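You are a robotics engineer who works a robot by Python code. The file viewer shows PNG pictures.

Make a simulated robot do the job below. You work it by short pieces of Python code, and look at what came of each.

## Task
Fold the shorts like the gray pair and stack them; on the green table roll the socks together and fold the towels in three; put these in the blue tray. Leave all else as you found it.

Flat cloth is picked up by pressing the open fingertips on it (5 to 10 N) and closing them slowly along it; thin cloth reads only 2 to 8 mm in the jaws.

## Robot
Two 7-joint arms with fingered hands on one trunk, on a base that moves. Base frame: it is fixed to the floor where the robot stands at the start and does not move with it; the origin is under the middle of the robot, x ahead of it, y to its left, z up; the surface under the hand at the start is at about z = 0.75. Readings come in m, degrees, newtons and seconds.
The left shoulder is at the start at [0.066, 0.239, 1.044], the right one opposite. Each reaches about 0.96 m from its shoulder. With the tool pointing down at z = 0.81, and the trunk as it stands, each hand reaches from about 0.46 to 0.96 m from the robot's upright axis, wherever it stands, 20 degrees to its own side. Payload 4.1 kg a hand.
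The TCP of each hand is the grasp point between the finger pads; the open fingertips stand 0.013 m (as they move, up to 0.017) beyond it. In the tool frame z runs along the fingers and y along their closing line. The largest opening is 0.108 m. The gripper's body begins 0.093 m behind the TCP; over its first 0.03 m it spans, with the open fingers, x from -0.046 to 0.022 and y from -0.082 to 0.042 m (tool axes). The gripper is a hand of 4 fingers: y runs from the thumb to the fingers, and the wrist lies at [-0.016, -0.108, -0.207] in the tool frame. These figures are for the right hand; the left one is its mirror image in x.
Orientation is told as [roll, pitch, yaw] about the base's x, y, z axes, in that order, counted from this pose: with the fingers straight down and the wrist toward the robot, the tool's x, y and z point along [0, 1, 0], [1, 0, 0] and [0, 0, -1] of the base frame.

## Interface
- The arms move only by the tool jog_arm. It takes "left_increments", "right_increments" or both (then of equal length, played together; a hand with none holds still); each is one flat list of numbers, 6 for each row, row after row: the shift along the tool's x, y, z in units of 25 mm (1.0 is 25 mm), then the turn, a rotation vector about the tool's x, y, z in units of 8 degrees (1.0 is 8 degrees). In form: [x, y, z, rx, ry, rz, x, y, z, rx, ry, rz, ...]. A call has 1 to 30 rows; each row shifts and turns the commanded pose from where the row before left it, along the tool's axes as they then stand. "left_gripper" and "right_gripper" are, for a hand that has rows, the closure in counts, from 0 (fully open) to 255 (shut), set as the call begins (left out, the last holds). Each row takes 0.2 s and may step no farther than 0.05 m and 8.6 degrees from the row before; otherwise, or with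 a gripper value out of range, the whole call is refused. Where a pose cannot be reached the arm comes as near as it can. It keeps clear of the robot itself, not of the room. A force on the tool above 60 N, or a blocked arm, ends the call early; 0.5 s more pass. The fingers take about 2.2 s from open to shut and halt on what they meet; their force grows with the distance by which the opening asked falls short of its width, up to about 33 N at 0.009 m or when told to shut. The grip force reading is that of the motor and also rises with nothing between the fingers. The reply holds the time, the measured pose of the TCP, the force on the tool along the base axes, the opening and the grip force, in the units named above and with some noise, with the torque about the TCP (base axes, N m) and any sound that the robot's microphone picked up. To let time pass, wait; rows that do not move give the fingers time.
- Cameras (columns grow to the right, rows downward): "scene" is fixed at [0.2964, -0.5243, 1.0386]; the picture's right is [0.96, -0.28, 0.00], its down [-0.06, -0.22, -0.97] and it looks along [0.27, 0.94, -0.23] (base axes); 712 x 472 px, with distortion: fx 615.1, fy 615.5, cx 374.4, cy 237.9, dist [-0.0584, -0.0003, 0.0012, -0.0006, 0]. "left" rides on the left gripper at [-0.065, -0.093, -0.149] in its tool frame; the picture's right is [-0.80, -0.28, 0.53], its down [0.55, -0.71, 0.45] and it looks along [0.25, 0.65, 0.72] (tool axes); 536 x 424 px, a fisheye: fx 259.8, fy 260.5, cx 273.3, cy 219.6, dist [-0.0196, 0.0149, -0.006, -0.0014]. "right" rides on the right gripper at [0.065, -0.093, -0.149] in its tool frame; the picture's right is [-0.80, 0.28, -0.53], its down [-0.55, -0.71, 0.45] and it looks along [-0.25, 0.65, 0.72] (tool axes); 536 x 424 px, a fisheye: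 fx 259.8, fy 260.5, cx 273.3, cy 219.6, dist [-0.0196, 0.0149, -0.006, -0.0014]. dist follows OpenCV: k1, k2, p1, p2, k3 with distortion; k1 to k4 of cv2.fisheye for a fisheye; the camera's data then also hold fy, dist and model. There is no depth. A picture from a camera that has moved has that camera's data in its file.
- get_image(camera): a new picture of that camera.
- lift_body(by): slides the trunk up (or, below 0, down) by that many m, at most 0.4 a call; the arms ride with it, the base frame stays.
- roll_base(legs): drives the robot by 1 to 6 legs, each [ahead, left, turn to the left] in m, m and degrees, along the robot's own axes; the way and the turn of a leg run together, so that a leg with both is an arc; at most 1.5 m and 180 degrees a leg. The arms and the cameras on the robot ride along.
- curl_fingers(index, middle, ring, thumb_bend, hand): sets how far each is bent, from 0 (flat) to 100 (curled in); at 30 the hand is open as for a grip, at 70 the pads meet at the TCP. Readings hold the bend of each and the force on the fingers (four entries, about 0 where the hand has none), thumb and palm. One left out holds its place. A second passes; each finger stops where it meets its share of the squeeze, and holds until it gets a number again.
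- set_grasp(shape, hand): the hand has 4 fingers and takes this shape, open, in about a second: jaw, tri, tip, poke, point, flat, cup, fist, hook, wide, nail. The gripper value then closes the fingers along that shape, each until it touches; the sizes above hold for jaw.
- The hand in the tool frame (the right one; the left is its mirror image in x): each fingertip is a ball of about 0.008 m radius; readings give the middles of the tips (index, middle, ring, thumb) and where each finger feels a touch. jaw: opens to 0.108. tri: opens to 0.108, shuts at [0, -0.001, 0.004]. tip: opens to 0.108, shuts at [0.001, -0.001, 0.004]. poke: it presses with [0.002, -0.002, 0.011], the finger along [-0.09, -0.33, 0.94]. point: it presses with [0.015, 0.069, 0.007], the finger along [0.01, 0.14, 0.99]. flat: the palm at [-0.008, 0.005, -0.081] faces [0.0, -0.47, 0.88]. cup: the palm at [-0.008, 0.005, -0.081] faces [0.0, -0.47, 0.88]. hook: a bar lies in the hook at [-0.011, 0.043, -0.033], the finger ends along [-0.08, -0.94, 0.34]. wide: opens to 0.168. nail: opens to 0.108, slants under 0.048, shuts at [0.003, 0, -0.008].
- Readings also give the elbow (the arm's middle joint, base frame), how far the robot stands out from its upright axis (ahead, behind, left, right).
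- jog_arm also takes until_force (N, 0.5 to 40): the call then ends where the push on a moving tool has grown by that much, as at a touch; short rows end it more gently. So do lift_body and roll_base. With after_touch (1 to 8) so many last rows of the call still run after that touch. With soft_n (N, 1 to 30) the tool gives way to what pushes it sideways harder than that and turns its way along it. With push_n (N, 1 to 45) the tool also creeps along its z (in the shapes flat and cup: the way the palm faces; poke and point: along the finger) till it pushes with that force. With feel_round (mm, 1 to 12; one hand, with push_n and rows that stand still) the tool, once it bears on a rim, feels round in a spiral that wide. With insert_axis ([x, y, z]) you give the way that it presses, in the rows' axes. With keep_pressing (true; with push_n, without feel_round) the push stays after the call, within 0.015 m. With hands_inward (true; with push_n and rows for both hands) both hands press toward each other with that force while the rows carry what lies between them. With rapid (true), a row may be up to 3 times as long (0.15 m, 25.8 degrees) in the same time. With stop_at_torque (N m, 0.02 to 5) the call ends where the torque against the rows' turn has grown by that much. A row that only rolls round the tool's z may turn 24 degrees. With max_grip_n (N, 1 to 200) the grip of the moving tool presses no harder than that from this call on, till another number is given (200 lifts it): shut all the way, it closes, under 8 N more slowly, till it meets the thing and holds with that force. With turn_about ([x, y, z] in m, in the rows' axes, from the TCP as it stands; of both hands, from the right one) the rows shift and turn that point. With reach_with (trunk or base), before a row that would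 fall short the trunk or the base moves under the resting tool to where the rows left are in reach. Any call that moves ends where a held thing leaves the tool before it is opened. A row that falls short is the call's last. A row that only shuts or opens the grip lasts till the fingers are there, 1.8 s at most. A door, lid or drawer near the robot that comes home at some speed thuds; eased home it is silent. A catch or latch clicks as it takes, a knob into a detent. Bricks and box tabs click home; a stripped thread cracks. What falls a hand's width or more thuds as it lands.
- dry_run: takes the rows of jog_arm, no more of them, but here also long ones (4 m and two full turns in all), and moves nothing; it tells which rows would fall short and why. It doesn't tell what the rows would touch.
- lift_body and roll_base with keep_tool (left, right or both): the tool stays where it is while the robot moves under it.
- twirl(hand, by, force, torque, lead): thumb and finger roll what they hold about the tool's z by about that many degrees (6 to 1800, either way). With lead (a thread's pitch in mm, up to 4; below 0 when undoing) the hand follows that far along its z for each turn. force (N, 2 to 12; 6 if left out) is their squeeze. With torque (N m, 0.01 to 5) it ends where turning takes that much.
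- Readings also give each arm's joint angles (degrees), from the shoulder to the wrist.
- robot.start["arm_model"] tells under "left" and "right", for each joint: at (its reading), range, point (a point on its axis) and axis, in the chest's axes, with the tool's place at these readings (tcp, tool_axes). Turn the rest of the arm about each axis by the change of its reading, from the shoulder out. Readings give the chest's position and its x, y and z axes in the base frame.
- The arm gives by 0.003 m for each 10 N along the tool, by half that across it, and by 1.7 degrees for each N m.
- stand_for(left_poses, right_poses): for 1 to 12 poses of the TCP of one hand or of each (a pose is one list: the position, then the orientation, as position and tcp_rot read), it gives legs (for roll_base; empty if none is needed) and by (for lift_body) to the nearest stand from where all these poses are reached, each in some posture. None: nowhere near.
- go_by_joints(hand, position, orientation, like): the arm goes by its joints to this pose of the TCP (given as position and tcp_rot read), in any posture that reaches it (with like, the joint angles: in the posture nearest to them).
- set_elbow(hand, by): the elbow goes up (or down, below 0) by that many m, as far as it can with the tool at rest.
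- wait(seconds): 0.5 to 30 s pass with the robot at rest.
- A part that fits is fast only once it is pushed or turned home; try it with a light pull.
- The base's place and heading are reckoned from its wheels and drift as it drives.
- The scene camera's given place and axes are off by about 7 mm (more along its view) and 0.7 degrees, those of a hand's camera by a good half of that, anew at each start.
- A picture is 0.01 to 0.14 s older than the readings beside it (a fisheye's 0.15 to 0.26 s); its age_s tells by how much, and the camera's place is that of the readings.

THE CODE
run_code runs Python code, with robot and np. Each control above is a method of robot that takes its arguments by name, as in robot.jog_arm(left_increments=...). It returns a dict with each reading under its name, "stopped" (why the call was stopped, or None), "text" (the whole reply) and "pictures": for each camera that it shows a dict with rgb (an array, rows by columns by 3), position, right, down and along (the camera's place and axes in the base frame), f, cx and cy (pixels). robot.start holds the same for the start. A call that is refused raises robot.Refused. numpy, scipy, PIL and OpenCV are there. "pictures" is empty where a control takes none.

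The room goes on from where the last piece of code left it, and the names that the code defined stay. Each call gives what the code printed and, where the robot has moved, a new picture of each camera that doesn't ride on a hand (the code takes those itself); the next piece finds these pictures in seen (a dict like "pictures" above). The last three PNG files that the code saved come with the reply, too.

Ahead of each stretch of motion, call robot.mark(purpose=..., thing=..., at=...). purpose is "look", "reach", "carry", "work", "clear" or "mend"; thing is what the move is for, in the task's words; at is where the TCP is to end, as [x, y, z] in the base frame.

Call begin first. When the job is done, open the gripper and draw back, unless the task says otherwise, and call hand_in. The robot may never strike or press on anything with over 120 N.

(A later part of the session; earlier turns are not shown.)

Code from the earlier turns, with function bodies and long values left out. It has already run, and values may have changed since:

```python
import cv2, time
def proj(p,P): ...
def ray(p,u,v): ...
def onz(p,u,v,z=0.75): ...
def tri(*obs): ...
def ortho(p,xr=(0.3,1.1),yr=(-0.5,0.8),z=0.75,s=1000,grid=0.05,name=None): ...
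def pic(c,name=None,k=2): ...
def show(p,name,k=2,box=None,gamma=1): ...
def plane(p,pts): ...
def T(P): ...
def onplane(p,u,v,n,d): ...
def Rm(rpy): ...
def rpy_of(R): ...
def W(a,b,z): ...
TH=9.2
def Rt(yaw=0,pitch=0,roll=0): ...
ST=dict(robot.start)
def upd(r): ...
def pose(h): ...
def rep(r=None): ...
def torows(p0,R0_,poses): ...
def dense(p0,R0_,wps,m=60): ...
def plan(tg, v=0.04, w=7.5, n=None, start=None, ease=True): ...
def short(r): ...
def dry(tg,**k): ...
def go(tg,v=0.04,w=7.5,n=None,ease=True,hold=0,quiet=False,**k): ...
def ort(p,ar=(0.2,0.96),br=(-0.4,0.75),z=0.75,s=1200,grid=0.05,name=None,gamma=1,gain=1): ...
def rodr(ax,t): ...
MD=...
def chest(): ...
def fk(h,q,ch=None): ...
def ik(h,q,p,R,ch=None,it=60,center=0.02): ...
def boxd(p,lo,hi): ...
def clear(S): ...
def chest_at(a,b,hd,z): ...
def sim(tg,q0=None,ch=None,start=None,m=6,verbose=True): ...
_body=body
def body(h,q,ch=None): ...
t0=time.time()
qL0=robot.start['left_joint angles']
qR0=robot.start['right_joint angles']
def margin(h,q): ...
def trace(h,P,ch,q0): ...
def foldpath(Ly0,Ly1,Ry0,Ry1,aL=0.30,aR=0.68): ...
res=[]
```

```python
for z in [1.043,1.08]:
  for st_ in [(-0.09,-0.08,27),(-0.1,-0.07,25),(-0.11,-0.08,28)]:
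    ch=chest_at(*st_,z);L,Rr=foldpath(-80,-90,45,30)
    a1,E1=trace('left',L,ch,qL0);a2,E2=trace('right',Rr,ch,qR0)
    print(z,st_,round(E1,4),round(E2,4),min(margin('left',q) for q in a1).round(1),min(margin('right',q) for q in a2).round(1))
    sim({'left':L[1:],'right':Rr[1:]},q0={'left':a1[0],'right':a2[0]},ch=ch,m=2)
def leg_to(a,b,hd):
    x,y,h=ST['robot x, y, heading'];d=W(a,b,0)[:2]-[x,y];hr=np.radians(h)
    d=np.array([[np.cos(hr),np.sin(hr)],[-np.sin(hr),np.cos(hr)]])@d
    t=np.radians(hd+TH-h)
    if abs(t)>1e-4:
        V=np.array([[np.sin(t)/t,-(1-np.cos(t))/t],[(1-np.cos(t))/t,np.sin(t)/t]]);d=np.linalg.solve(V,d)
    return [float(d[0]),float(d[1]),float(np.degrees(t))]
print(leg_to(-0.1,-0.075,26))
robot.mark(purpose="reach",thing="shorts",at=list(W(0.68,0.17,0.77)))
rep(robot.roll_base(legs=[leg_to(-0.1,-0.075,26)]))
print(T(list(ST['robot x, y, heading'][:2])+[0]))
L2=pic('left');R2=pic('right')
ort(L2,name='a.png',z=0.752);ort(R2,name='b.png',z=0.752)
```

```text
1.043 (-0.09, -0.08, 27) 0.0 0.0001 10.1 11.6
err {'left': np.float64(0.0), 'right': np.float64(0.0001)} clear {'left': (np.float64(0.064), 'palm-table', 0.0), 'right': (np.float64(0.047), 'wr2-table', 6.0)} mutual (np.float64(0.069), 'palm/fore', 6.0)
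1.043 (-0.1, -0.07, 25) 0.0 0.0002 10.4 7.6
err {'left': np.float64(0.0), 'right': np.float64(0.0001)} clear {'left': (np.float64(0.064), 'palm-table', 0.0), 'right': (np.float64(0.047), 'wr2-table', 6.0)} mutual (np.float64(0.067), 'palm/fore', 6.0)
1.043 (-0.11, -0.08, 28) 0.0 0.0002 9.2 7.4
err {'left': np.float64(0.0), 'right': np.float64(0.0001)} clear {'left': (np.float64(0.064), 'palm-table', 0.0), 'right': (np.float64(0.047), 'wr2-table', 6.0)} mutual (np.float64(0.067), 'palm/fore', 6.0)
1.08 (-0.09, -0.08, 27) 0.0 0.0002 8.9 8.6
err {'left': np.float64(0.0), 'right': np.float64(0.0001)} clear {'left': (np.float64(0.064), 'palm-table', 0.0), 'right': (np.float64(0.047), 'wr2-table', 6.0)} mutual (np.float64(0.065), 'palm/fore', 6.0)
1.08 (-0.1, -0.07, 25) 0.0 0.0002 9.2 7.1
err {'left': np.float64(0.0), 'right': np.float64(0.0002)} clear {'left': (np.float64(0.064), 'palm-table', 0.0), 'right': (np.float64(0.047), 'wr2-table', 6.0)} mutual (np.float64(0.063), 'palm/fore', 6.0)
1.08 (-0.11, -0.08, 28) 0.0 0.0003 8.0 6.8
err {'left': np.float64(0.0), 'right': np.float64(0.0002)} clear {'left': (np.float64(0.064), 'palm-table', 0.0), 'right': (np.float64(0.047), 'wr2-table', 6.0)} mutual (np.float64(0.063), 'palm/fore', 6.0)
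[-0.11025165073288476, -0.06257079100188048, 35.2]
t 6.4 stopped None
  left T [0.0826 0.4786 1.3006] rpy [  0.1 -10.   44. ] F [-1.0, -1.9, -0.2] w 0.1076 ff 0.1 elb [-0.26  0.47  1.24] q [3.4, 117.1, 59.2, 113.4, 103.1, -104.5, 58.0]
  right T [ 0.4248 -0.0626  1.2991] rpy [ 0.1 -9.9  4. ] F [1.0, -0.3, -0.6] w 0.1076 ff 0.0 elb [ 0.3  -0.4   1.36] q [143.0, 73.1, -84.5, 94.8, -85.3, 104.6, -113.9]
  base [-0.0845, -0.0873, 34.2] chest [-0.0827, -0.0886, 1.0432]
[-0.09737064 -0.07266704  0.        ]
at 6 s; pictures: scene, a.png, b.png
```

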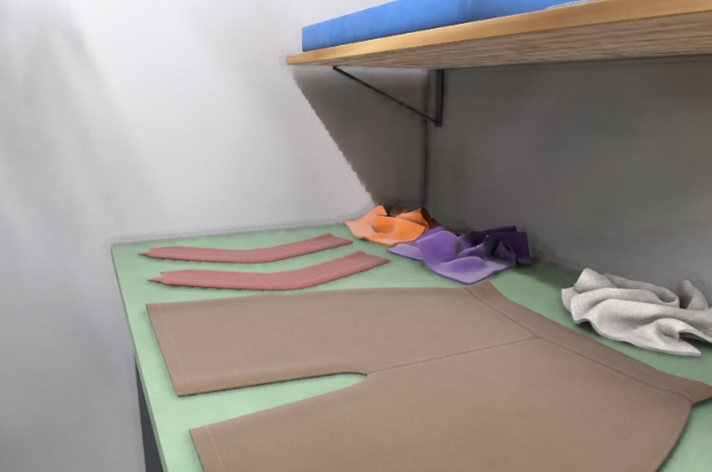

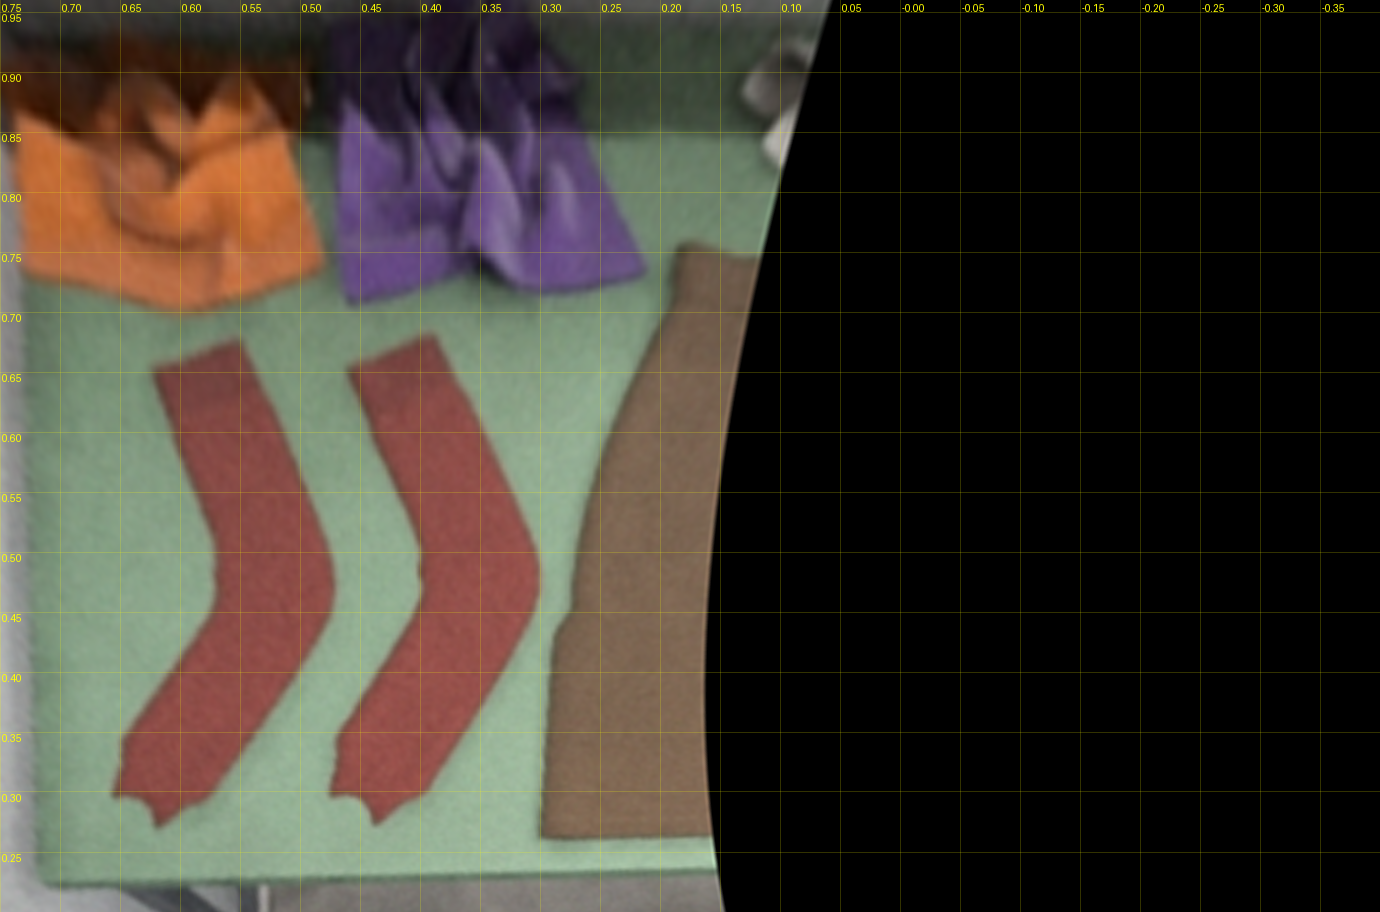

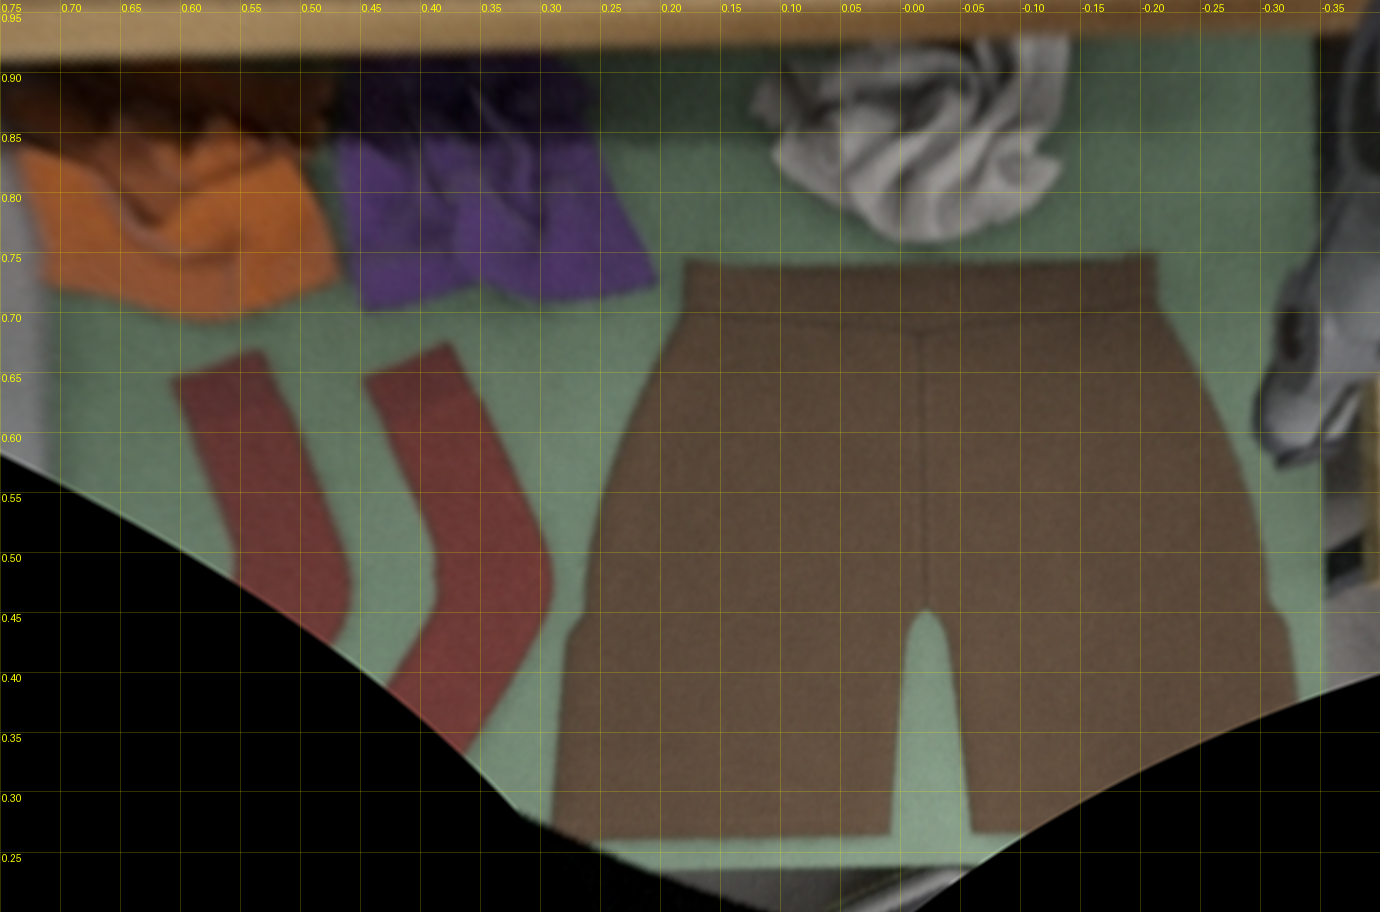

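```python
gL=W(0.292,0.258,0.80);gR=W(0.692,0.145,0.80)
tg={'left':[(W(0.25,0.33,0.95),Rt(-50)),(gL,Rt(-85))],'right':[(W(0.50,0.02,0.88),Rt(45,-10)),(gR,Rt(65))]}
q,_,_,_=sim(tg,verbose=2)
dry(tg)
def foldpath2():
    L=[];Rr=[]
    for f in np.linspace(0,1,9)[1:]:
        ph=f*np.pi
        L.append((W(0.292,-0.022+0.262*np.cos(ph),0.775+0.18*np.sin(ph)),Rt(-85,0,15*f)))
        Rr.append((W(0.685,-0.013+0.138*np.cos(ph),0.775+0.10*np.sin(ph)),Rt(65-15*f,-35*min(1,f*3),0)))
    return L,Rr
L,Rr=foldpath2();sim({'left':L,'right':Rr},q0=q,verbose=2,m=3);
```

```text
0 {'left': ([4, 117, 58, 113, 103, -104, 58], [-0.26, 0.47, 1.24]), 'right': ([143, 73, -85, 95, -85, 104, -114], [0.3, -0.4, 1.35])}
1 {'left': ([-45, 134, 55, 122, 143, -40, -38], [-0.13, 0.48, 1.27]), 'right': ([90, 74, -84, 120, -120, 50, -119], [0.42, -0.41, 1.16])}
2 {'left': ([-65, 146, 63, 114, 152, -38, -79], [-0.03, 0.48, 1.23]), 'right': ([79, 48, -77, 62, -94, 43, -171], [0.47, -0.27, 1.05])}
err {'left': np.float64(0.081), 'right': np.float64(0.0811)} clear {'left': (np.float64(0.153), 'palm-table', 2.0), 'right': (np.float64(0.016), 'wrist-shelf', 1.7)} mutual (np.float64(0.25), 'fing/cam', 1.5)
20 rows: right hand would fall short: row 18, 19, 20 (row 18: joint 7 at its end (1 is at the shoulder); short by 0.02 m and 2.0 degrees; another posture of the arm reaches the last pose; with reach_with the robot looks for a place from which the rows are in reach)
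left fingertips at the last pose, as now bent (base frame): [[0.253, 0.24, 0.797], [0.272, 0.244, 0.797], [0.289, 0.248, 0.801], [0.238, 0.362, 0.799]]
right fingertips at the last pose, as now bent (base frame): [[0.666, 0.313, 0.798], [0.685, 0.309, 0.798], [0.702, 0.304, 0.802], [0.649, 0.191, 0.8]]
0 {'left': ([-65, 146, 63, 114, 151, -38, -78], [-0.03, 0.48, 1.23]), 'right': ([79, 48, -77, 62, -94, 43, -171], [0.47, -0.27, 1.05])}
1 {'left': ([-65, 146, 69, 118, 147, -38, -68], [-0.03, 0.47, 1.24]), 'right': ([75, 55, -76, 75, -97, 30, -171], [0.46, -0.32, 1.05])}
2 {'left': ([-65, 146, 80, 123, 140, -39, -52], [-0.03, 0.47, 1.24]), 'right': ([77, 64, -84, 82, -95, 11, -171], [0.45, -0.37, 1.07])}
3 {'left': ([-64, 146, 88, 129, 129, -34, -33], [-0.03, 0.47, 1.25]), 'right': ([96, 67, -117, 84, -105, -14, -145], [0.43, -0.37, 1.16])}
4 {'left': ([-61, 146, 90, 136, 109, -26, -7], [-0.04, 0.46, 1.26]), 'right': ([95, 74, -113, 89, -115, -12, -139], [0.42, -0.42, 1.16])}
5 {'left': ([-59, 146, 86, 140, 76, -20, 27], [-0.04, 0.46, 1.26]), 'right': ([92, 80, -111, 91, -122, -13, -134], [0.4, -0.45, 1.16])}
6 {'left': ([-60, 146, 81, 142, 43, -22, 56], [-0.04, 0.46, 1.26]), 'right': ([86, 85, -108, 92, -125, -14, -134], [0.38, -0.48, 1.14])}
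7 {'left': ([-64, 146, 76, 143, 22, -28, 71], [-0.03, 0.47, 1.24]), 'right': ([76, 86, -101, 91, -124, -16, -138], [0.37, -0.5, 1.12])}
8 {'left': ([-65, 146, 69, 143, 5, -31, 81], [-0.03, 0.47, 1.24]), 'right': ([65, 85, -91, 89, -120, -16, -145], [0.37, -0.5, 1.08])}
err {'left': np.float64(0.4942), 'right': np.float64(0.042)} clear {'left': (np.float64(0.156), 'palm-table', 0.0), 'right': (np.float64(0.018), 'fore-shelf', 2.3)} mutual (np.float64(0.254), 'fing/cam', 2.0)
at 6 s; pictures: scene
```

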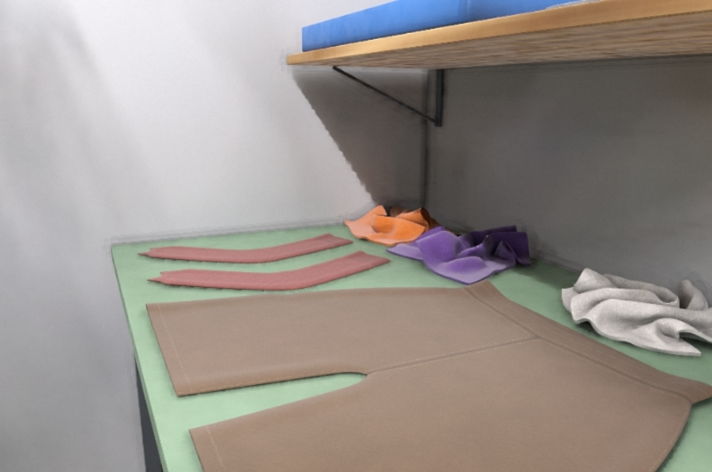

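```python
def swivels(h,p,R,ch=None,seeds=40):
    rs=np.random.RandomState(0);out=[]
    for i in range(seeds):
        q0=np.array([rs.uniform(-30,130),rs.uniform(0,100),rs.uniform(-90,60),rs.uniform(40,130),rs.uniform(0,130),rs.uniform(-100,-20),rs.uniform(-60,90)])
        q,e=ik(h,q0,p,R,ch,it=80,center=0.0)
        if e<1e-3 and q[5]<0: out.append(q)
    out.sort(key=lambda q:fk(h,q,ch)[2][3][2]);return out
def jl(h,q1):
    q0=np.array(ST[h+'_joint angles']);p0=fk(h,q0)[0];p1=fk(h,q1)[0];dev=0;cl=(9,);zs=[];mu=9
    o='left' if h=='right' else 'right';So=body(o,ST[o+'_joint angles'])
    for f in np.linspace(0,1,21):
        q=q0+(q1-q0)*f;x=fk(h,q)[0];d=p1-p0;t=np.clip((x-p0)@d/(d@d),0,1);dev=max(dev,np.linalg.norm(x-p0-t*d));S=body(h,q);c=clear(S);zs.append(np.round(T(x),2).tolist())
        mu=min(mu,min(np.linalg.norm(s[0]-u[0])-s[1]-u[1] for s in S for u in So))
        if c[0]<cl[0]:cl=c
    return round(dev,3),cl,round(mu,2),zs[::4]
for P,R in [(W(0.45,0.0,0.90),Rt(50,-10)),(W(0.40,-0.08,0.92),Rt(45,-10)),(W(0.50,0.04,0.88),Rt(55,-10))]:
    sols=swivels('right',P,R);print(T(P))
    for q in sols[::max(1,len(sols)//5)]:print('  ',np.round(q),np.round(T(fk('right',q)[2][3]),2),jl('right',q))
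print('grasp');
for q in swivels('right',gR-[0,0,0.03],Rt(65))[::4]:print(np.round(q),np.round(T(fk('right',q)[2][3]),2),clear(body('right',q)))
for q in swivels('left',gL-[0,0,0.03],Rt(-85))[::4]:print(np.round(q),np.round(T(fk('left',q)[2][3]),2),clear(body('left',q)))
```

```text
[ 4.50000000e-01 -6.24616729e-19  9.00000000e-01]
   [-60. 141.  49. 137.  28. -36.  99.] [ 0.35 -0.42  1.24] (np.float64(0.097), (np.float64(0.063), 'thumb-shelf'), np.float64(0.35), [[0.42, -0.07, 1.3], [0.42, -0.02, 1.23], [0.46, -0.06, 1.26], [0.51, -0.09, 1.24], [0.52, -0.05, 1.11], [0.45, -0.0, 0.9]])
   [ 119.   76. -134.  143.   21.  -39.  103.] [ 0.38 -0.42  1.25] (np.float64(0.188), (np.float64(0.132), 'palm-shelf'), np.float64(0.35), [[0.42, -0.07, 1.3], [0.38, 0.05, 1.21], [0.34, 0.11, 1.18], [0.38, 0.13, 1.13], [0.43, 0.09, 1.03], [0.45, 0.0, 0.9]])
   [-56. 142.  45. 137.  26. -34. 102.] [ 0.35 -0.41  1.25] (np.float64(0.097), (np.float64(0.064), 'thumb-shelf'), np.float64(0.35), [[0.42, -0.07, 1.3], [0.43, -0.02, 1.23], [0.46, -0.06, 1.25], [0.51, -0.09, 1.23], [0.52, -0.05, 1.11], [0.45, -0.0, 0.9]])
   [ 120.   76. -135.  143.   20.  -39.  104.] [ 0.38 -0.42  1.25] (np.float64(0.186), (np.float64(0.133), 'palm-shelf'), np.float64(0.35), [[0.42, -0.07, 1.3], [0.38, 0.05, 1.21], [0.34, 0.11, 1.17], [0.38, 0.13, 1.13], [0.43, 0.09, 1.03], [0.45, -0.0, 0.9]])
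   [-56. 142.  44. 137.  25. -33. 103.] [ 0.34 -0.41  1.25] (np.float64(0.097), (np.float64(0.064), 'thumb-shelf'), np.float64(0.35), [[0.42, -0.07, 1.3], [0.43, -0.02, 1.23], [0.47, -0.06, 1.25], [0.51, -0.09, 1.23], [0.52, -0.05, 1.1], [0.45, 0.0, 0.9]])
   [ 123.   74. -140.  142.   17.  -36.  108.] [ 0.37 -0.41  1.27] (np.float64(0.18), (np.float64(0.135), 'palm-shelf'), np.float64(0.35), [[0.42, -0.07, 1.3], [0.38, 0.05, 1.21], [0.35, 0.11, 1.17], [0.38, 0.13, 1.11], [0.43, 0.09, 1.02], [0.45, -0.0, 0.9]])
[ 0.4  -0.08  0.92]
[0.5  0.04 0.88]
   [  37.    8.   -5.  130.   26. -114.    6.] [ 0.31 -0.17  0.76] (np.float64(0.396), (np.float64(-0.063), 'elbow-table'), np.float64(0.14), [[0.42, -0.07, 1.3], [0.25, 0.17, 1.25], [0.15, 0.21, 1.39], [0.36, 0.17, 1.44], [0.56, 0.13, 1.2], [0.5, 0.04, 0.88]])
   [  36.   17.  -10.  131.   33. -108.   15.] [ 0.34 -0.23  0.77] (np.float64(0.373), (np.float64(-0.052), 'elbow-table'), np.float64(0.17), [[0.42, -0.07, 1.3], [0.26, 0.16, 1.25], [0.18, 0.21, 1.37], [0.37, 0.18, 1.42], [0.56, 0.14, 1.18], [0.5, 0.04, 0.88]])
   [  37.   28.  -17.  132.   39. -101.   25.] [ 0.37 -0.29  0.8 ] (np.float64(0.347), (np.float64(-0.024), 'elbow-table'), np.float64(0.2), [[0.42, -0.07, 1.3], [0.28, 0.14, 1.25], [0.21, 0.2, 1.36], [0.39, 0.19, 1.39], [0.56, 0.14, 1.16], [0.5, 0.04, 0.88]])
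   [ 41.  46. -30. 133.  45. -86.  39.] [ 0.4  -0.37  0.87] (np.float64(0.307), (np.float64(0.03), 'fing-shelf'), np.float64(0.25), [[0.42, -0.07, 1.3], [0.3, 0.12, 1.25], [0.25, 0.18, 1.33], [0.4, 0.19, 1.34], [0.55, 0.14, 1.14], [0.5, 0.04, 0.88]])
   [ 49.  59. -43. 134.  47. -73.  49.] [ 0.42 -0.41  0.95] (np.float64(0.276), (np.float64(0.041), 'fing-shelf'), np.float64(0.29), [[0.42, -0.07, 1.3], [0.32, 0.1, 1.24], [0.28, 0.17, 1.3], [0.41, 0.18, 1.31], [0.54, 0.14, 1.13], [0.5, 0.04, 0.88]])
   [ 68.  71. -70. 134.  45. -56.  63.] [ 0.42 -0.43  1.06] (np.float64(0.243), (np.float64(0.062), 'thumb-shelf'), np.float64(0.33), [[0.42, -0.07, 1.3], [0.34, 0.08, 1.23], [0.31, 0.15, 1.26], [0.4, 0.17, 1.26], [0.51, 0.14, 1.1], [0.5, 0.04, 0.88]])
grasp
[ 57.   6.   2.  65.  26. -85. -23.] [ 0.37 -0.1   0.86] (np.float64(0.038), 'elbow-table')
[ 56.  16. -16.  68.  41. -79. -12.] [ 0.4  -0.15  0.87] (np.float64(0.046), 'elbow-table')
[ 60.  -2.  18.  62.  12. -88. -33.] [ 0.35 -0.06  0.87] (np.float64(0.049), 'elbow-table')
[ 57.  21. -24.  69.  48. -76.  -8.] [ 0.41 -0.18  0.88] (np.float64(0.058), 'elbow-table')
[ 57.  23. -27.  70.  50. -74.  -6.] [ 0.42 -0.19  0.88] (np.float64(0.062), 'wrist-shelf')
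[ 60.  29. -38.  71.  58. -68.  -2.] [ 0.43 -0.21  0.91] (np.float64(0.062), 'wrist-shelf')
[ 61.  31. -43.  72.  62. -65.   1.] [ 0.44 -0.22  0.92] (np.float64(0.062), 'wrist-shelf')
[ 62.  33. -46.  72.  63. -63.   2.] [ 0.44 -0.22  0.93] (np.float64(0.062), 'wrist-shelf')
[ 65.  36. -53.  72.  68. -59.   4.] [ 0.45 -0.23  0.95] (np.float64(0.062), 'wrist-shelf')
[ 82.  43. -87.  74.  88. -38.  10.] [ 0.47 -0.23  1.05] (np.float64(0.038), 'fore-shelf')
[  32.   27.  -12.  121.   86. -113.  -41.] [0.02 0.4  0.77] (np.float64(0.069), 'palm-table')
[  33.   30.  -15.  121.   87. -110.  -41.] [0.02 0.42 0.79] (np.float64(0.069), 'palm-table')
[  33.   32.  -16.  121.   89. -107.  -40.] [0.01 0.43 0.79] (np.float64(0.069), 'palm-table')
[  34.   34.  -18.  121.   90. -104.  -40.] [0.01 0.44 0.8 ] (np.float64(0.069), 'palm-table')
[ 36.  38. -22. 121.  92. -99. -40.] [0.01 0.46 0.82] (np.float64(0.069), 'palm-table')
[ 41.  48. -32. 121.  97. -87. -41.] [-0.    0.5   0.87] (np.float64(0.069), 'palm-table')
[ 44.  52. -37. 121.  99. -82. -42.] [-0.01  0.51  0.9 ] (np.float64(0.069), 'palm-table')
[ 49.  57. -45. 121. 102. -75. -43.] [-0.01  0.52  0.94] (np.float64(0.069), 'palm-table')
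[ 62.  63. -63. 122. 109. -62. -47.] [0.   0.54 1.02] (np.float64(0.069), 'palm-table')
at 6 s; pictures: none, as the robot has not moved
```

```python
c=[]
for (a,b,z) in [(0.48,0.08,0.95),(0.48,0.15,0.95),(0.5,0.12,0.88),(0.46,0.15,1.0)]:
  for yaw,pit in [(50,-10),(60,-25),(70,-15),(45,-30)]:
    P,R=W(a,b,z),Rt(yaw,pit)
    for q in swivels('right',P,R,seeds=14):
        ez=fk('right',q)[2][3][2]
        if 0.92<ez<1.16 and q[0]>0 and margin('right',q)>6:
            j=jl('right',q)
            if j[0]<0.195:c.append((round(ez,2),(a,b,z,yaw,pit),np.round(q).tolist(),j))
c.sort(key=lambda x:x[0])
for x in c[:14]:print(x)
```

```text
at 6 s; pictures: none, as the robot has not moved
```

```python
c=[]
for (a,b,z) in [(0.48,0.08,0.95),(0.48,0.18,0.95),(0.5,0.12,0.88),(0.46,0.2,1.05),(0.45,0.0,0.9)]:
  for yaw,pit in [(50,-10),(60,-25),(75,-15),(45,-30)]:
    P,R=W(a,b,z),Rt(yaw,pit)
    for q in swivels('right',P,R,seeds=14):
        ez=fk('right',q)[2][3][2]
        if ez>0.92 and q[0]>0 and margin('right',q)>6:
            j=jl('right',q)
            c.append((float(round(ez,2)),(a,b,z,yaw,pit),np.round(q).tolist(),float(j[0]),j[1],j[3]))
c.sort(key=lambda x:x[3]+0.3*x[0])
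for x in c[:14]:print(x)
```

```text
(0.98, (0.48, 0.08, 0.95, 60, -25), [55.0, 62.0, -48.0, 138.0, 37.0, -60.0, 57.0], 0.264, (np.float64(0.085), 'fing-shelf'), [[0.42, -0.07, 1.3], [0.33, 0.09, 1.23], [0.27, 0.16, 1.27], [0.35, 0.18, 1.29], [0.47, 0.15, 1.16], [0.48, 0.08, 0.95]])
(1.03, (0.5, 0.12, 0.88, 75, -15), [67.0, 61.0, -65.0, 123.0, 56.0, -44.0, 38.0], 0.256, (np.float64(0.047), 'thumb-shelf'), [[0.42, -0.07, 1.3], [0.33, 0.08, 1.24], [0.29, 0.16, 1.28], [0.39, 0.2, 1.28], [0.52, 0.19, 1.12], [0.5, 0.12, 0.88]])
(1.0, (0.48, 0.18, 0.95, 60, -25), [67.0, 50.0, -59.0, 127.0, 32.0, -62.0, 63.0], 0.277, (np.float64(0.068), 'elbow-shelf'), [[0.42, -0.07, 1.3], [0.33, 0.11, 1.24], [0.27, 0.2, 1.28], [0.35, 0.24, 1.29], [0.46, 0.23, 1.16], [0.48, 0.18, 0.95]])
(1.04, (0.48, 0.18, 0.95, 45, -30), [76.0, 50.0, -75.0, 129.0, 17.0, -74.0, 88.0], 0.266, (np.float64(0.066), 'elbow-shelf'), [[0.42, -0.07, 1.3], [0.35, 0.11, 1.24], [0.29, 0.21, 1.25], [0.35, 0.25, 1.25], [0.45, 0.24, 1.14], [0.48, 0.18, 0.95]])
(1.12, (0.48, 0.08, 0.95, 75, -15), [80.0, 73.0, -72.0, 131.0, 65.0, -39.0, 41.0], 0.247, (np.float64(0.071), 'thumb-shelf'), [[0.42, -0.07, 1.3], [0.32, 0.06, 1.24], [0.27, 0.13, 1.3], [0.37, 0.16, 1.31], [0.49, 0.16, 1.17], [0.48, 0.08, 0.95]])
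(0.94, (0.48, 0.08, 0.95, 75, -15), [52.0, 52.0, -30.0, 130.0, 66.0, -72.0, 26.0], 0.303, (np.float64(0.047), 'thumb-shelf'), [[0.42, -0.07, 1.3], [0.29, 0.1, 1.26], [0.23, 0.16, 1.36], [0.38, 0.17, 1.39], [0.53, 0.16, 1.2], [0.48, 0.08, 0.95]])
(0.93, (0.48, 0.08, 0.95, 75, -15), [51.0, 51.0, -29.0, 130.0, 65.0, -73.0, 26.0], 0.307, (np.float64(0.047), 'thumb-shelf'), [[0.42, -0.07, 1.3], [0.29, 0.11, 1.26], [0.23, 0.16, 1.37], [0.38, 0.17, 1.4], [0.53, 0.16, 1.2], [0.48, 0.08, 0.95]])
(0.93, (0.5, 0.12, 0.88, 50, -10), [57.0, 46.0, -50.0, 126.0, 40.0, -81.0, 56.0], 0.307, (np.float64(0.046), 'fing-shelf'), [[0.42, -0.07, 1.3], [0.32, 0.12, 1.25], [0.27, 0.21, 1.31], [0.4, 0.23, 1.31], [0.53, 0.21, 1.13], [0.5, 0.12, 0.88]])
(1.02, (0.5, 0.12, 0.88, 50, -10), [70.0, 55.0, -67.0, 127.0, 41.0, -68.0, 68.0], 0.28, (np.float64(0.062), 'fing-shelf'), [[0.42, -0.07, 1.3], [0.33, 0.1, 1.24], [0.29, 0.19, 1.28], [0.4, 0.23, 1.28], [0.51, 0.21, 1.11], [0.5, 0.12, 0.88]])
(1.07, (0.5, 0.12, 0.88, 50, -10), [77.0, 58.0, -77.0, 127.0, 41.0, -62.0, 74.0], 0.268, (np.float64(0.072), 'fing-shelf'), [[0.42, -0.07, 1.3], [0.34, 0.1, 1.24], [0.3, 0.19, 1.27], [0.39, 0.22, 1.26], [0.5, 0.21, 1.1], [0.5, 0.12, 0.88]])
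(1.0, (0.48, 0.08, 0.95, 50, -10), [64.0, 55.0, -47.0, 134.0, 51.0, -82.0, 61.0], 0.303, (np.float64(0.058), 'fing-shelf'), [[0.42, -0.07, 1.3], [0.3, 0.11, 1.26], [0.25, 0.18, 1.34], [0.37, 0.2, 1.36], [0.5, 0.17, 1.18], [0.48, 0.08, 0.95]])
(1.08, (0.48, 0.08, 0.95, 50, -10), [76.0, 64.0, -64.0, 134.0, 52.0, -70.0, 69.0], 0.281, (np.float64(0.068), 'fing-shelf'), [[0.42, -0.07, 1.3], [0.32, 0.09, 1.25], [0.26, 0.17, 1.32], [0.37, 0.19, 1.33], [0.49, 0.17, 1.17], [0.48, 0.08, 0.95]])
(1.1, (0.48, 0.18, 0.95, 75, -15), [83.0, 57.0, -72.0, 120.0, 61.0, -45.0, 45.0], 0.276, (np.float64(0.07), 'elbow-shelf'), [[0.42, -0.07, 1.3], [0.32, 0.09, 1.25], [0.27, 0.17, 1.3], [0.36, 0.23, 1.32], [0.48, 0.24, 1.18], [0.48, 0.18, 0.95]])
(0.96, (0.48, 0.08, 0.95, 50, -10), [59.0, 49.0, -39.0, 133.0, 50.0, -90.0, 56.0], 0.319, (np.float64(0.053), 'fing-shelf'), [[0.42, -0.07, 1.3], [0.29, 0.12, 1.26], [0.23, 0.19, 1.35], [0.37, 0.2, 1.37], [0.51, 0.17, 1.19], [0.48, 0.08, 0.95]])
at 6 s; pictures: none, as the robot has not moved
```

```python
c=[]
for (a,b,z) in [(0.42,0.12,0.95),(0.42,0.2,1.0),(0.45,0.05,0.9),(0.46,0.12,0.88)]:
  for yaw,pit in [(50,-20),(65,-30),(80,-20),(80,-35),(50,-40)]:
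    P,R=W(a,b,z),Rt(yaw,pit)
    for q in swivels('right',P,R,seeds=14):
        ez=fk('right',q)[2][3][2]
        if ez>0.92 and q[0]>0 and margin('right',q)>4:
            j=jl('right',q)
            if j[0]<0.195:c.append((float(round(ez,2)),(a,b,z,yaw,pit),np.round(q).tolist(),float(j[0]),j[1],j[3]))
c.sort(key=lambda x:x[3]+0.5*x[0])
for x in c[:14]:print(x)
```

```text
(1.06, (0.45, 0.05, 0.9, 80, -35), [62.0, 80.0, -79.0, 125.0, -26.0, -5.0, 107.0], 0.1, (np.float64(0.075), 'cam-shelf'), [[0.42, -0.07, 1.3], [0.43, 0.03, 1.2], [0.44, 0.09, 1.13], [0.45, 0.1, 1.06], [0.45, 0.08, 0.98], [0.45, 0.05, 0.9]])
(1.01, (0.46, 0.12, 0.88, 80, -35), [60.0, 67.0, -75.0, 125.0, 5.0, -17.0, 73.0], 0.152, (np.float64(0.094), 'cam-shelf'), [[0.42, -0.07, 1.3], [0.39, 0.06, 1.2], [0.36, 0.13, 1.15], [0.39, 0.17, 1.11], [0.44, 0.16, 1.02], [0.46, 0.12, 0.88]])
at 6 s; pictures: none, as the robot has not moved
```

```python
robot.mark(purpose="reach",thing="shorts",at=list(gR))
r=robot.go_by_joints(hand='right',position=list(W(0.46,0.12,0.88)),orientation=list(rpy_of(Rt(80,-35))),like=[60,67,-75,125,5,-17,73])
rep(r)
def dry2(tg):
    rows={h+'_increments':torows(*pose(h),tg[h]) for h in tg}
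    r=robot.dry_run(**rows);print(r['text'].split('\nleft fingertips')[0].split('\nright fingertips')[0]);return r
tg={'left':[(W(0.25,0.33,0.95),Rt(-50)),(gL,Rt(-85))],'right':[(W(0.56,0.13,0.84),Rt(72,-18)),(gR,Rt(65))]}
L,Rr=foldpath2()
dry2({'left':tg['left']+L,'right':tg['right']+Rr})
sim({'right':tg['right']+Rr},verbose=2,m=3)
```

```text
t 10.1 stopped None
  left T [0.0812 0.4779 1.3013] rpy [  0.  -10.1  43.9] F [0.0, 0.3, 0.2] w 0.1076 ff 0.0 elb [-0.26  0.47  1.24] q [3.6, 117.0, 59.3, 113.6, 103.1, -104.7, 58.0]
  right T [0.4604 0.1207 0.8794] rpy [ -0.2 -35.1  80.1] F [-0.4, -0.7, 0.0] w 0.1076 ff 0.1 elb [ 0.42 -0.43  1.  ] q [58.1, 66.5, -73.4, 125.3, 7.3, -17.2, 70.7]
  base [-0.0845, -0.0872, 34.1] chest [-0.0831, -0.0887, 1.0438]
every row is in reach
0 {'right': ([58, 67, -73, 125, 7, -17, 71], [0.42, -0.43, 1.0])}
1 {'right': ([84, 62, -99, 110, 34, -17, 64], [0.45, -0.35, 1.1])}
2 {'right': ([105, 35, -145, 65, 19, 22, 113], [0.44, -0.17, 1.17])}
3 {'right': ([110, 43, -136, 89, 122, 7, 7], [0.44, -0.21, 1.21])}
4 {'right': ([110, 52, -135, 97, 135, 20, -11], [0.43, -0.26, 1.22])}
5 {'right': ([107, 63, -129, 104, 134, 25, -19], [0.43, -0.34, 1.21])}
6 {'right': ([105, 72, -125, 108, 134, 21, -24], [0.41, -0.4, 1.2])}
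7 {'right': ([100, 79, -121, 110, 131, 18, -26], [0.39, -0.44, 1.18])}
8 {'right': ([92, 85, -115, 111, 126, 17, -26], [0.38, -0.48, 1.16])}
9 {'right': ([83, 86, -110, 110, 122, 19, -25], [0.37, -0.49, 1.13])}
10 {'right': ([76, 85, -107, 109, 122, 22, -27], [0.38, -0.49, 1.11])}
err {'right': np.float64(0.0003)} clear {'right': (np.float64(-0.013), 'fore-shelf', 2.0)} mutual (np.float64(0.351), 'upper/upper', 1.7)
at 10 s; pictures: scene
```

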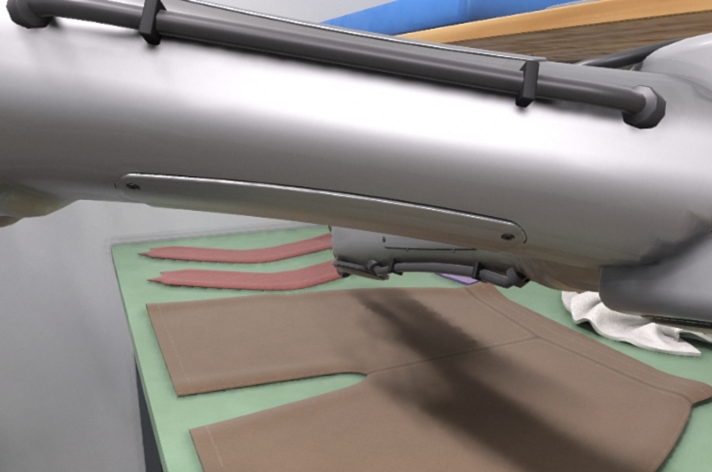

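```python
tg={'left':[(W(0.25,0.33,0.95),Rt(-50)),(gL,Rt(-85))],'right':[(W(0.52,0.125,0.85),Rt(72,-12)),(W(0.58,0.13,0.82),Rt(66,0))]}
go(tg,v=0.045,w=8,left_gripper=160,right_gripper=160)
print(ST['left_fingertips'],ST['right_fingertips'])
print(clear(body('right',ST['right_joint angles'])))
L3=pic('left','a.png');R3=pic('right','b.png')
```

```text
t 15.7 stopped None
  left T [0.2923 0.2598 0.7998] rpy [ -0.2   0.1 -85.2] F [1.5, 0.6, -0.1] w 0.041 ff 0.1 elb [0.   0.51 0.91] q [45.5, 51.7, -33.6, 122.8, 101.4, -85.0, -39.0]
  right T [0.5792 0.1294 0.8203] rpy [-0.1  0.2 66.2] F [2.9, -0.1, 0.5] w 0.0413 ff 0.2 elb [ 0.45 -0.26  1.19] q [104.1, 52.0, -117.2, 104.9, 70.6, -21.8, 49.3]
  base [-0.0845, -0.0872, 34.1] chest [-0.0815, -0.0878, 1.0437]
[[-0.0086, 0.0285, 0.0038], [0.0102, 0.0282, 0.004], [0.0276, 0.0283, -0.0005], [0.0022, -0.0289, 0.0022]] [[0.0086, 0.0267, 0.0041], [-0.0104, 0.0284, 0.0039], [-0.0273, 0.0281, -0.0005], [-0.0016, -0.0295, 0.0027]]
(np.float64(0.027), 'wrist-shelf')
at 16 s; pictures: scene, a.png, b.png
```

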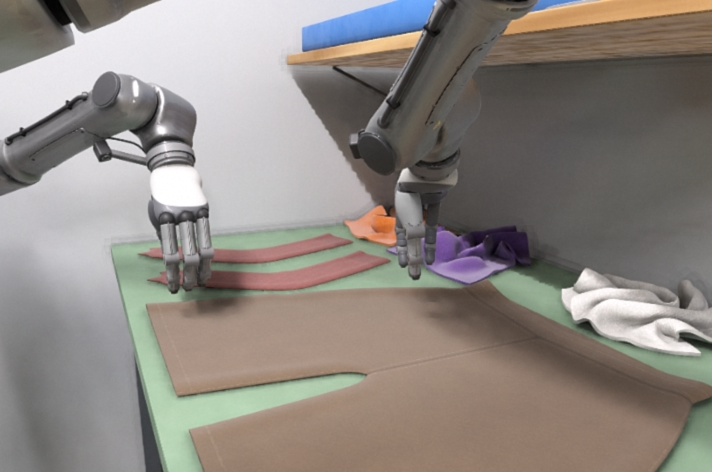

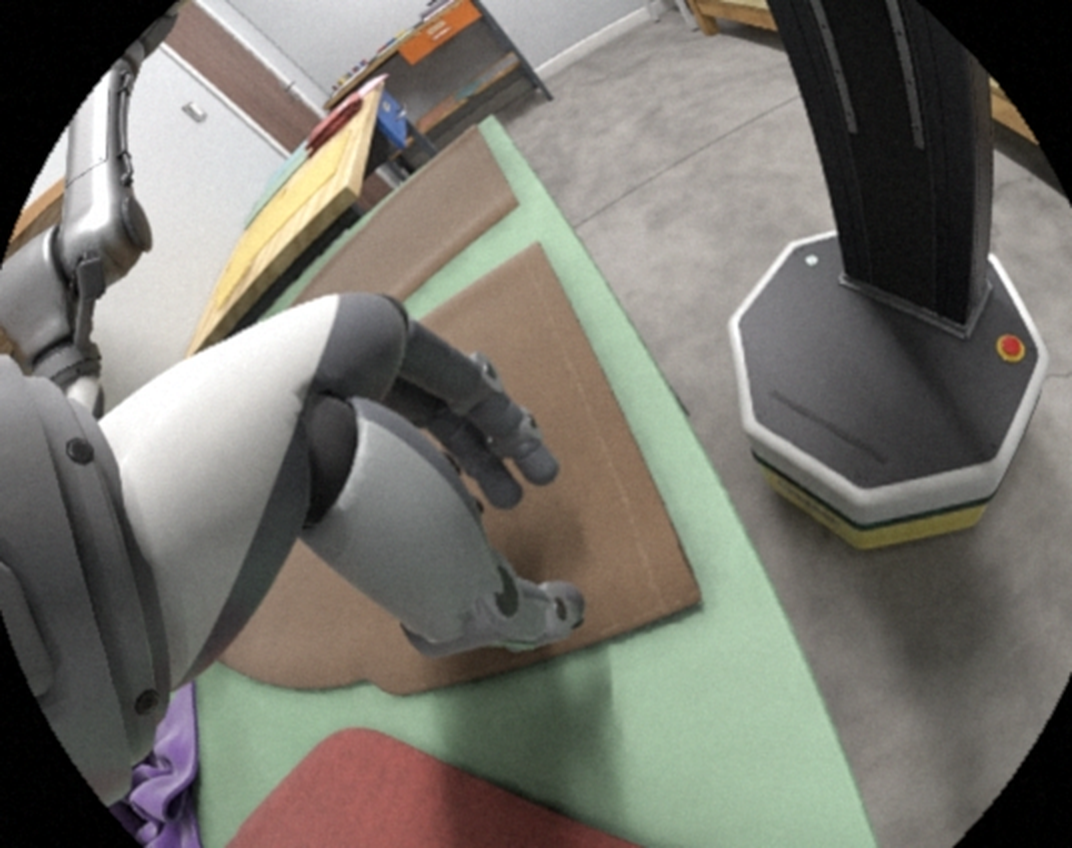

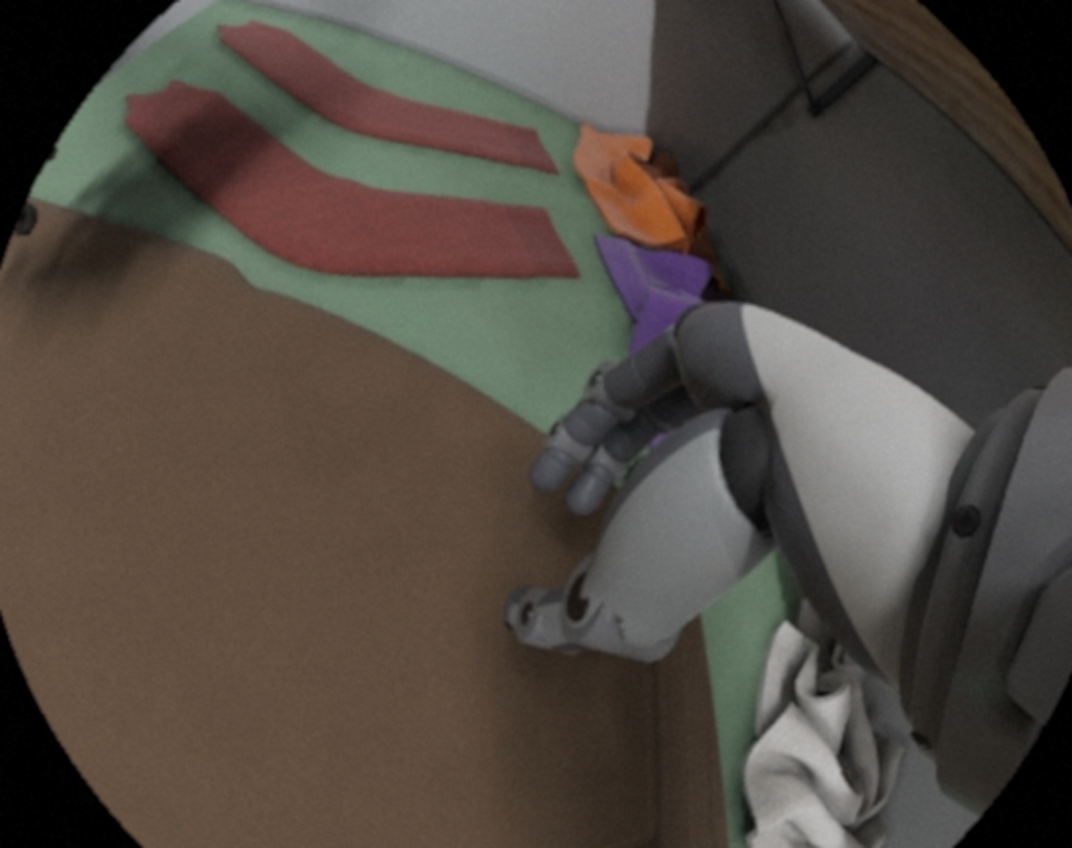

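```python
rep(robot.set_elbow(hand='right',by=-0.26))
ort(L3,ar=(0.2,0.5),br=(-0.1,0.4),z=0.753,s=2500,grid=0.02,name='a.png')
gR=W(0.692,0.145,0.785)
sim({'right':[(gR,Rt(65))]+Rr},verbose=2,m=4)
```

```text
t 17.5 stopped None
  left T [0.2925 0.2598 0.7997] rpy [ -0.2   0.1 -85.2] F [2.5, 0.8, -0.1] w 0.041 ff 0.1 elb [0.   0.51 0.91] q [45.6, 51.8, -33.8, 122.8, 101.5, -84.8, -39.0]
  right T [0.5796 0.1285 0.8189] rpy [ 0.2  0.1 66.1] F [0.5, -0.5, 0.8] w 0.0413 ff 0.2 elb [ 0.44 -0.29  0.94] q [58.6, 43.0, -47.9, 103.5, 60.0, -70.5, 22.9]
  base [-0.0845, -0.0872, 34.1] chest [-0.0813, -0.0878, 1.0433]
0 {'right': ([59, 43, -48, 104, 60, -70, 23], [0.45, -0.29, 0.94])}
1 {'right': ([65, 36, -51, 73, 67, -61, 4], [0.45, -0.23, 0.95])}
2 {'right': ([56, 44, -45, 90, 61, -52, 11], [0.44, -0.31, 0.93])}
3 {'right': ([47, 49, -39, 99, 54, -42, 15], [0.42, -0.36, 0.9])}
4 {'right': ([39, 53, -32, 105, 51, -34, 17], [0.39, -0.41, 0.89])}
5 {'right': ([34, 59, -29, 108, 53, -32, 17], [0.38, -0.45, 0.9])}
6 {'right': ([29, 65, -26, 110, 57, -28, 16], [0.35, -0.49, 0.91])}
7 {'right': ([22, 69, -25, 111, 58, -23, 14], [0.33, -0.52, 0.92])}
8 {'right': ([17, 69, -24, 109, 57, -19, 13], [0.31, -0.54, 0.91])}
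9 {'right': ([14, 65, -23, 107, 53, -18, 13], [0.3, -0.53, 0.89])}
err {'right': np.float64(0.0)} clear {'right': (np.float64(0.023), 'wrist-shelf', 0.2)} mutual (np.float64(0.199), 'palm/cam', 0.0)
at 18 s; pictures: scene, a.png
```

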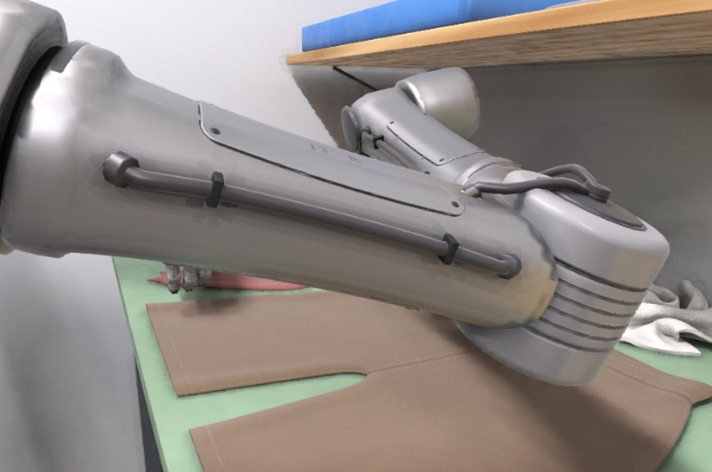

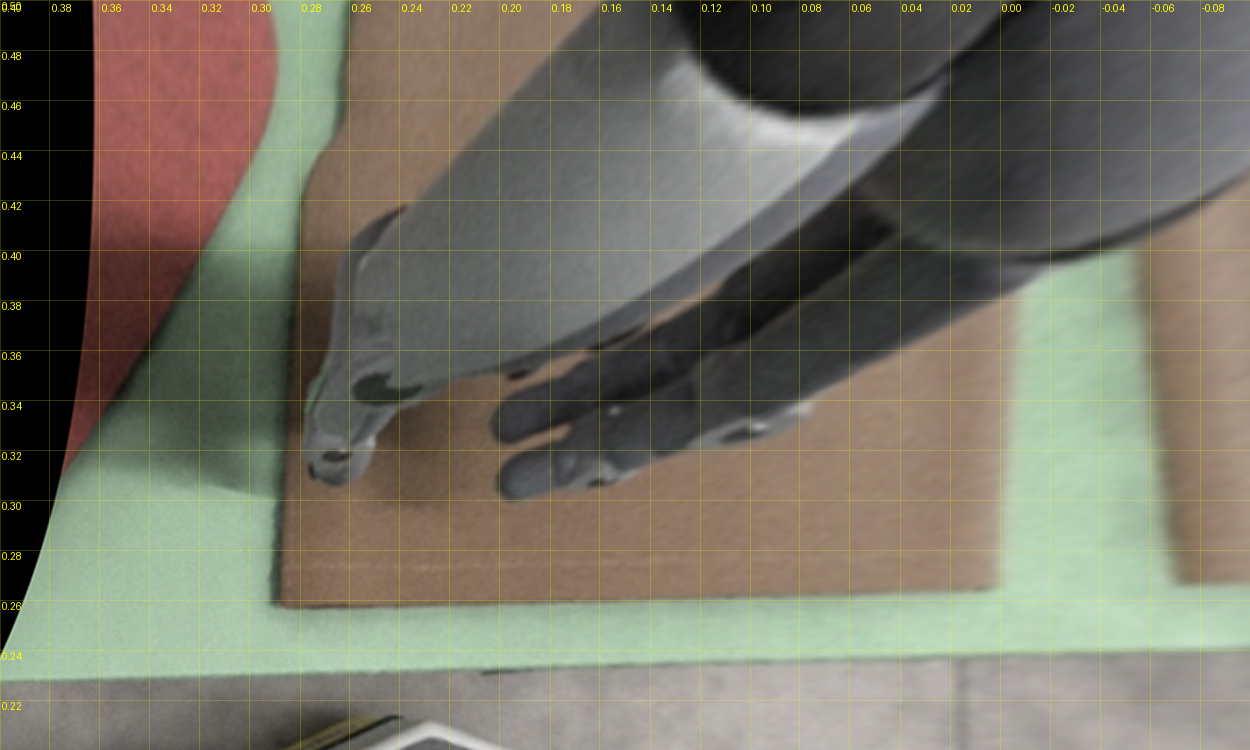

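```python
S=seen['scene'];pts=fk('right',ST['right_joint angles'])[2]
print('wrist top',T(onplane(S,445,67,S['along'],pts[6]@S['along'])),T(pts[5]),T(pts[6]))
gL=W(0.288,0.250,0.775);gR=W(0.692,0.140,0.78)
go({'left':[(W(0.29,0.255,0.79),Rt(-85)),(gL,Rt(-85))],'right':[(W(0.61,0.133,0.79),Rt(65)),(gR,Rt(65))]},v=0.025)
R4=pic('right','b.png')
ort(R4,ar=(0.5,0.85),br=(-0.1,0.4),z=0.753,s=2500,grid=0.02,name='a.png',gamma=0.7)
```

```text
wrist top [0.59228454 0.05835463 1.06925236] [0.54920427 0.01997351 1.02802073] [0.56248097 0.05035179 0.9842175 ]
t 19.4 stopped None
  left T [0.2885 0.2498 0.775 ] rpy [  0.2  -0.2 -84.6] F [1.2, 0.0, 0.2] w 0.041 ff 0.0 elb [-0.01  0.51  0.9 ] q [43.1, 50.9, -35.5, 124.1, 97.9, -82.7, -39.0]
  right T [0.6911 0.1402 0.7811] rpy [-0.1  0.  65. ] F [-0.4, -1.1, 0.3] w 0.0413 ff 0.0 elb [ 0.45 -0.24  0.95] q [63.7, 36.2, -49.0, 75.4, 65.9, -62.2, 4.3]
  base [-0.0845, -0.0872, 34.1] chest [-0.0812, -0.0877, 1.0433]
at 19 s; pictures: scene, b.png, a.png
```

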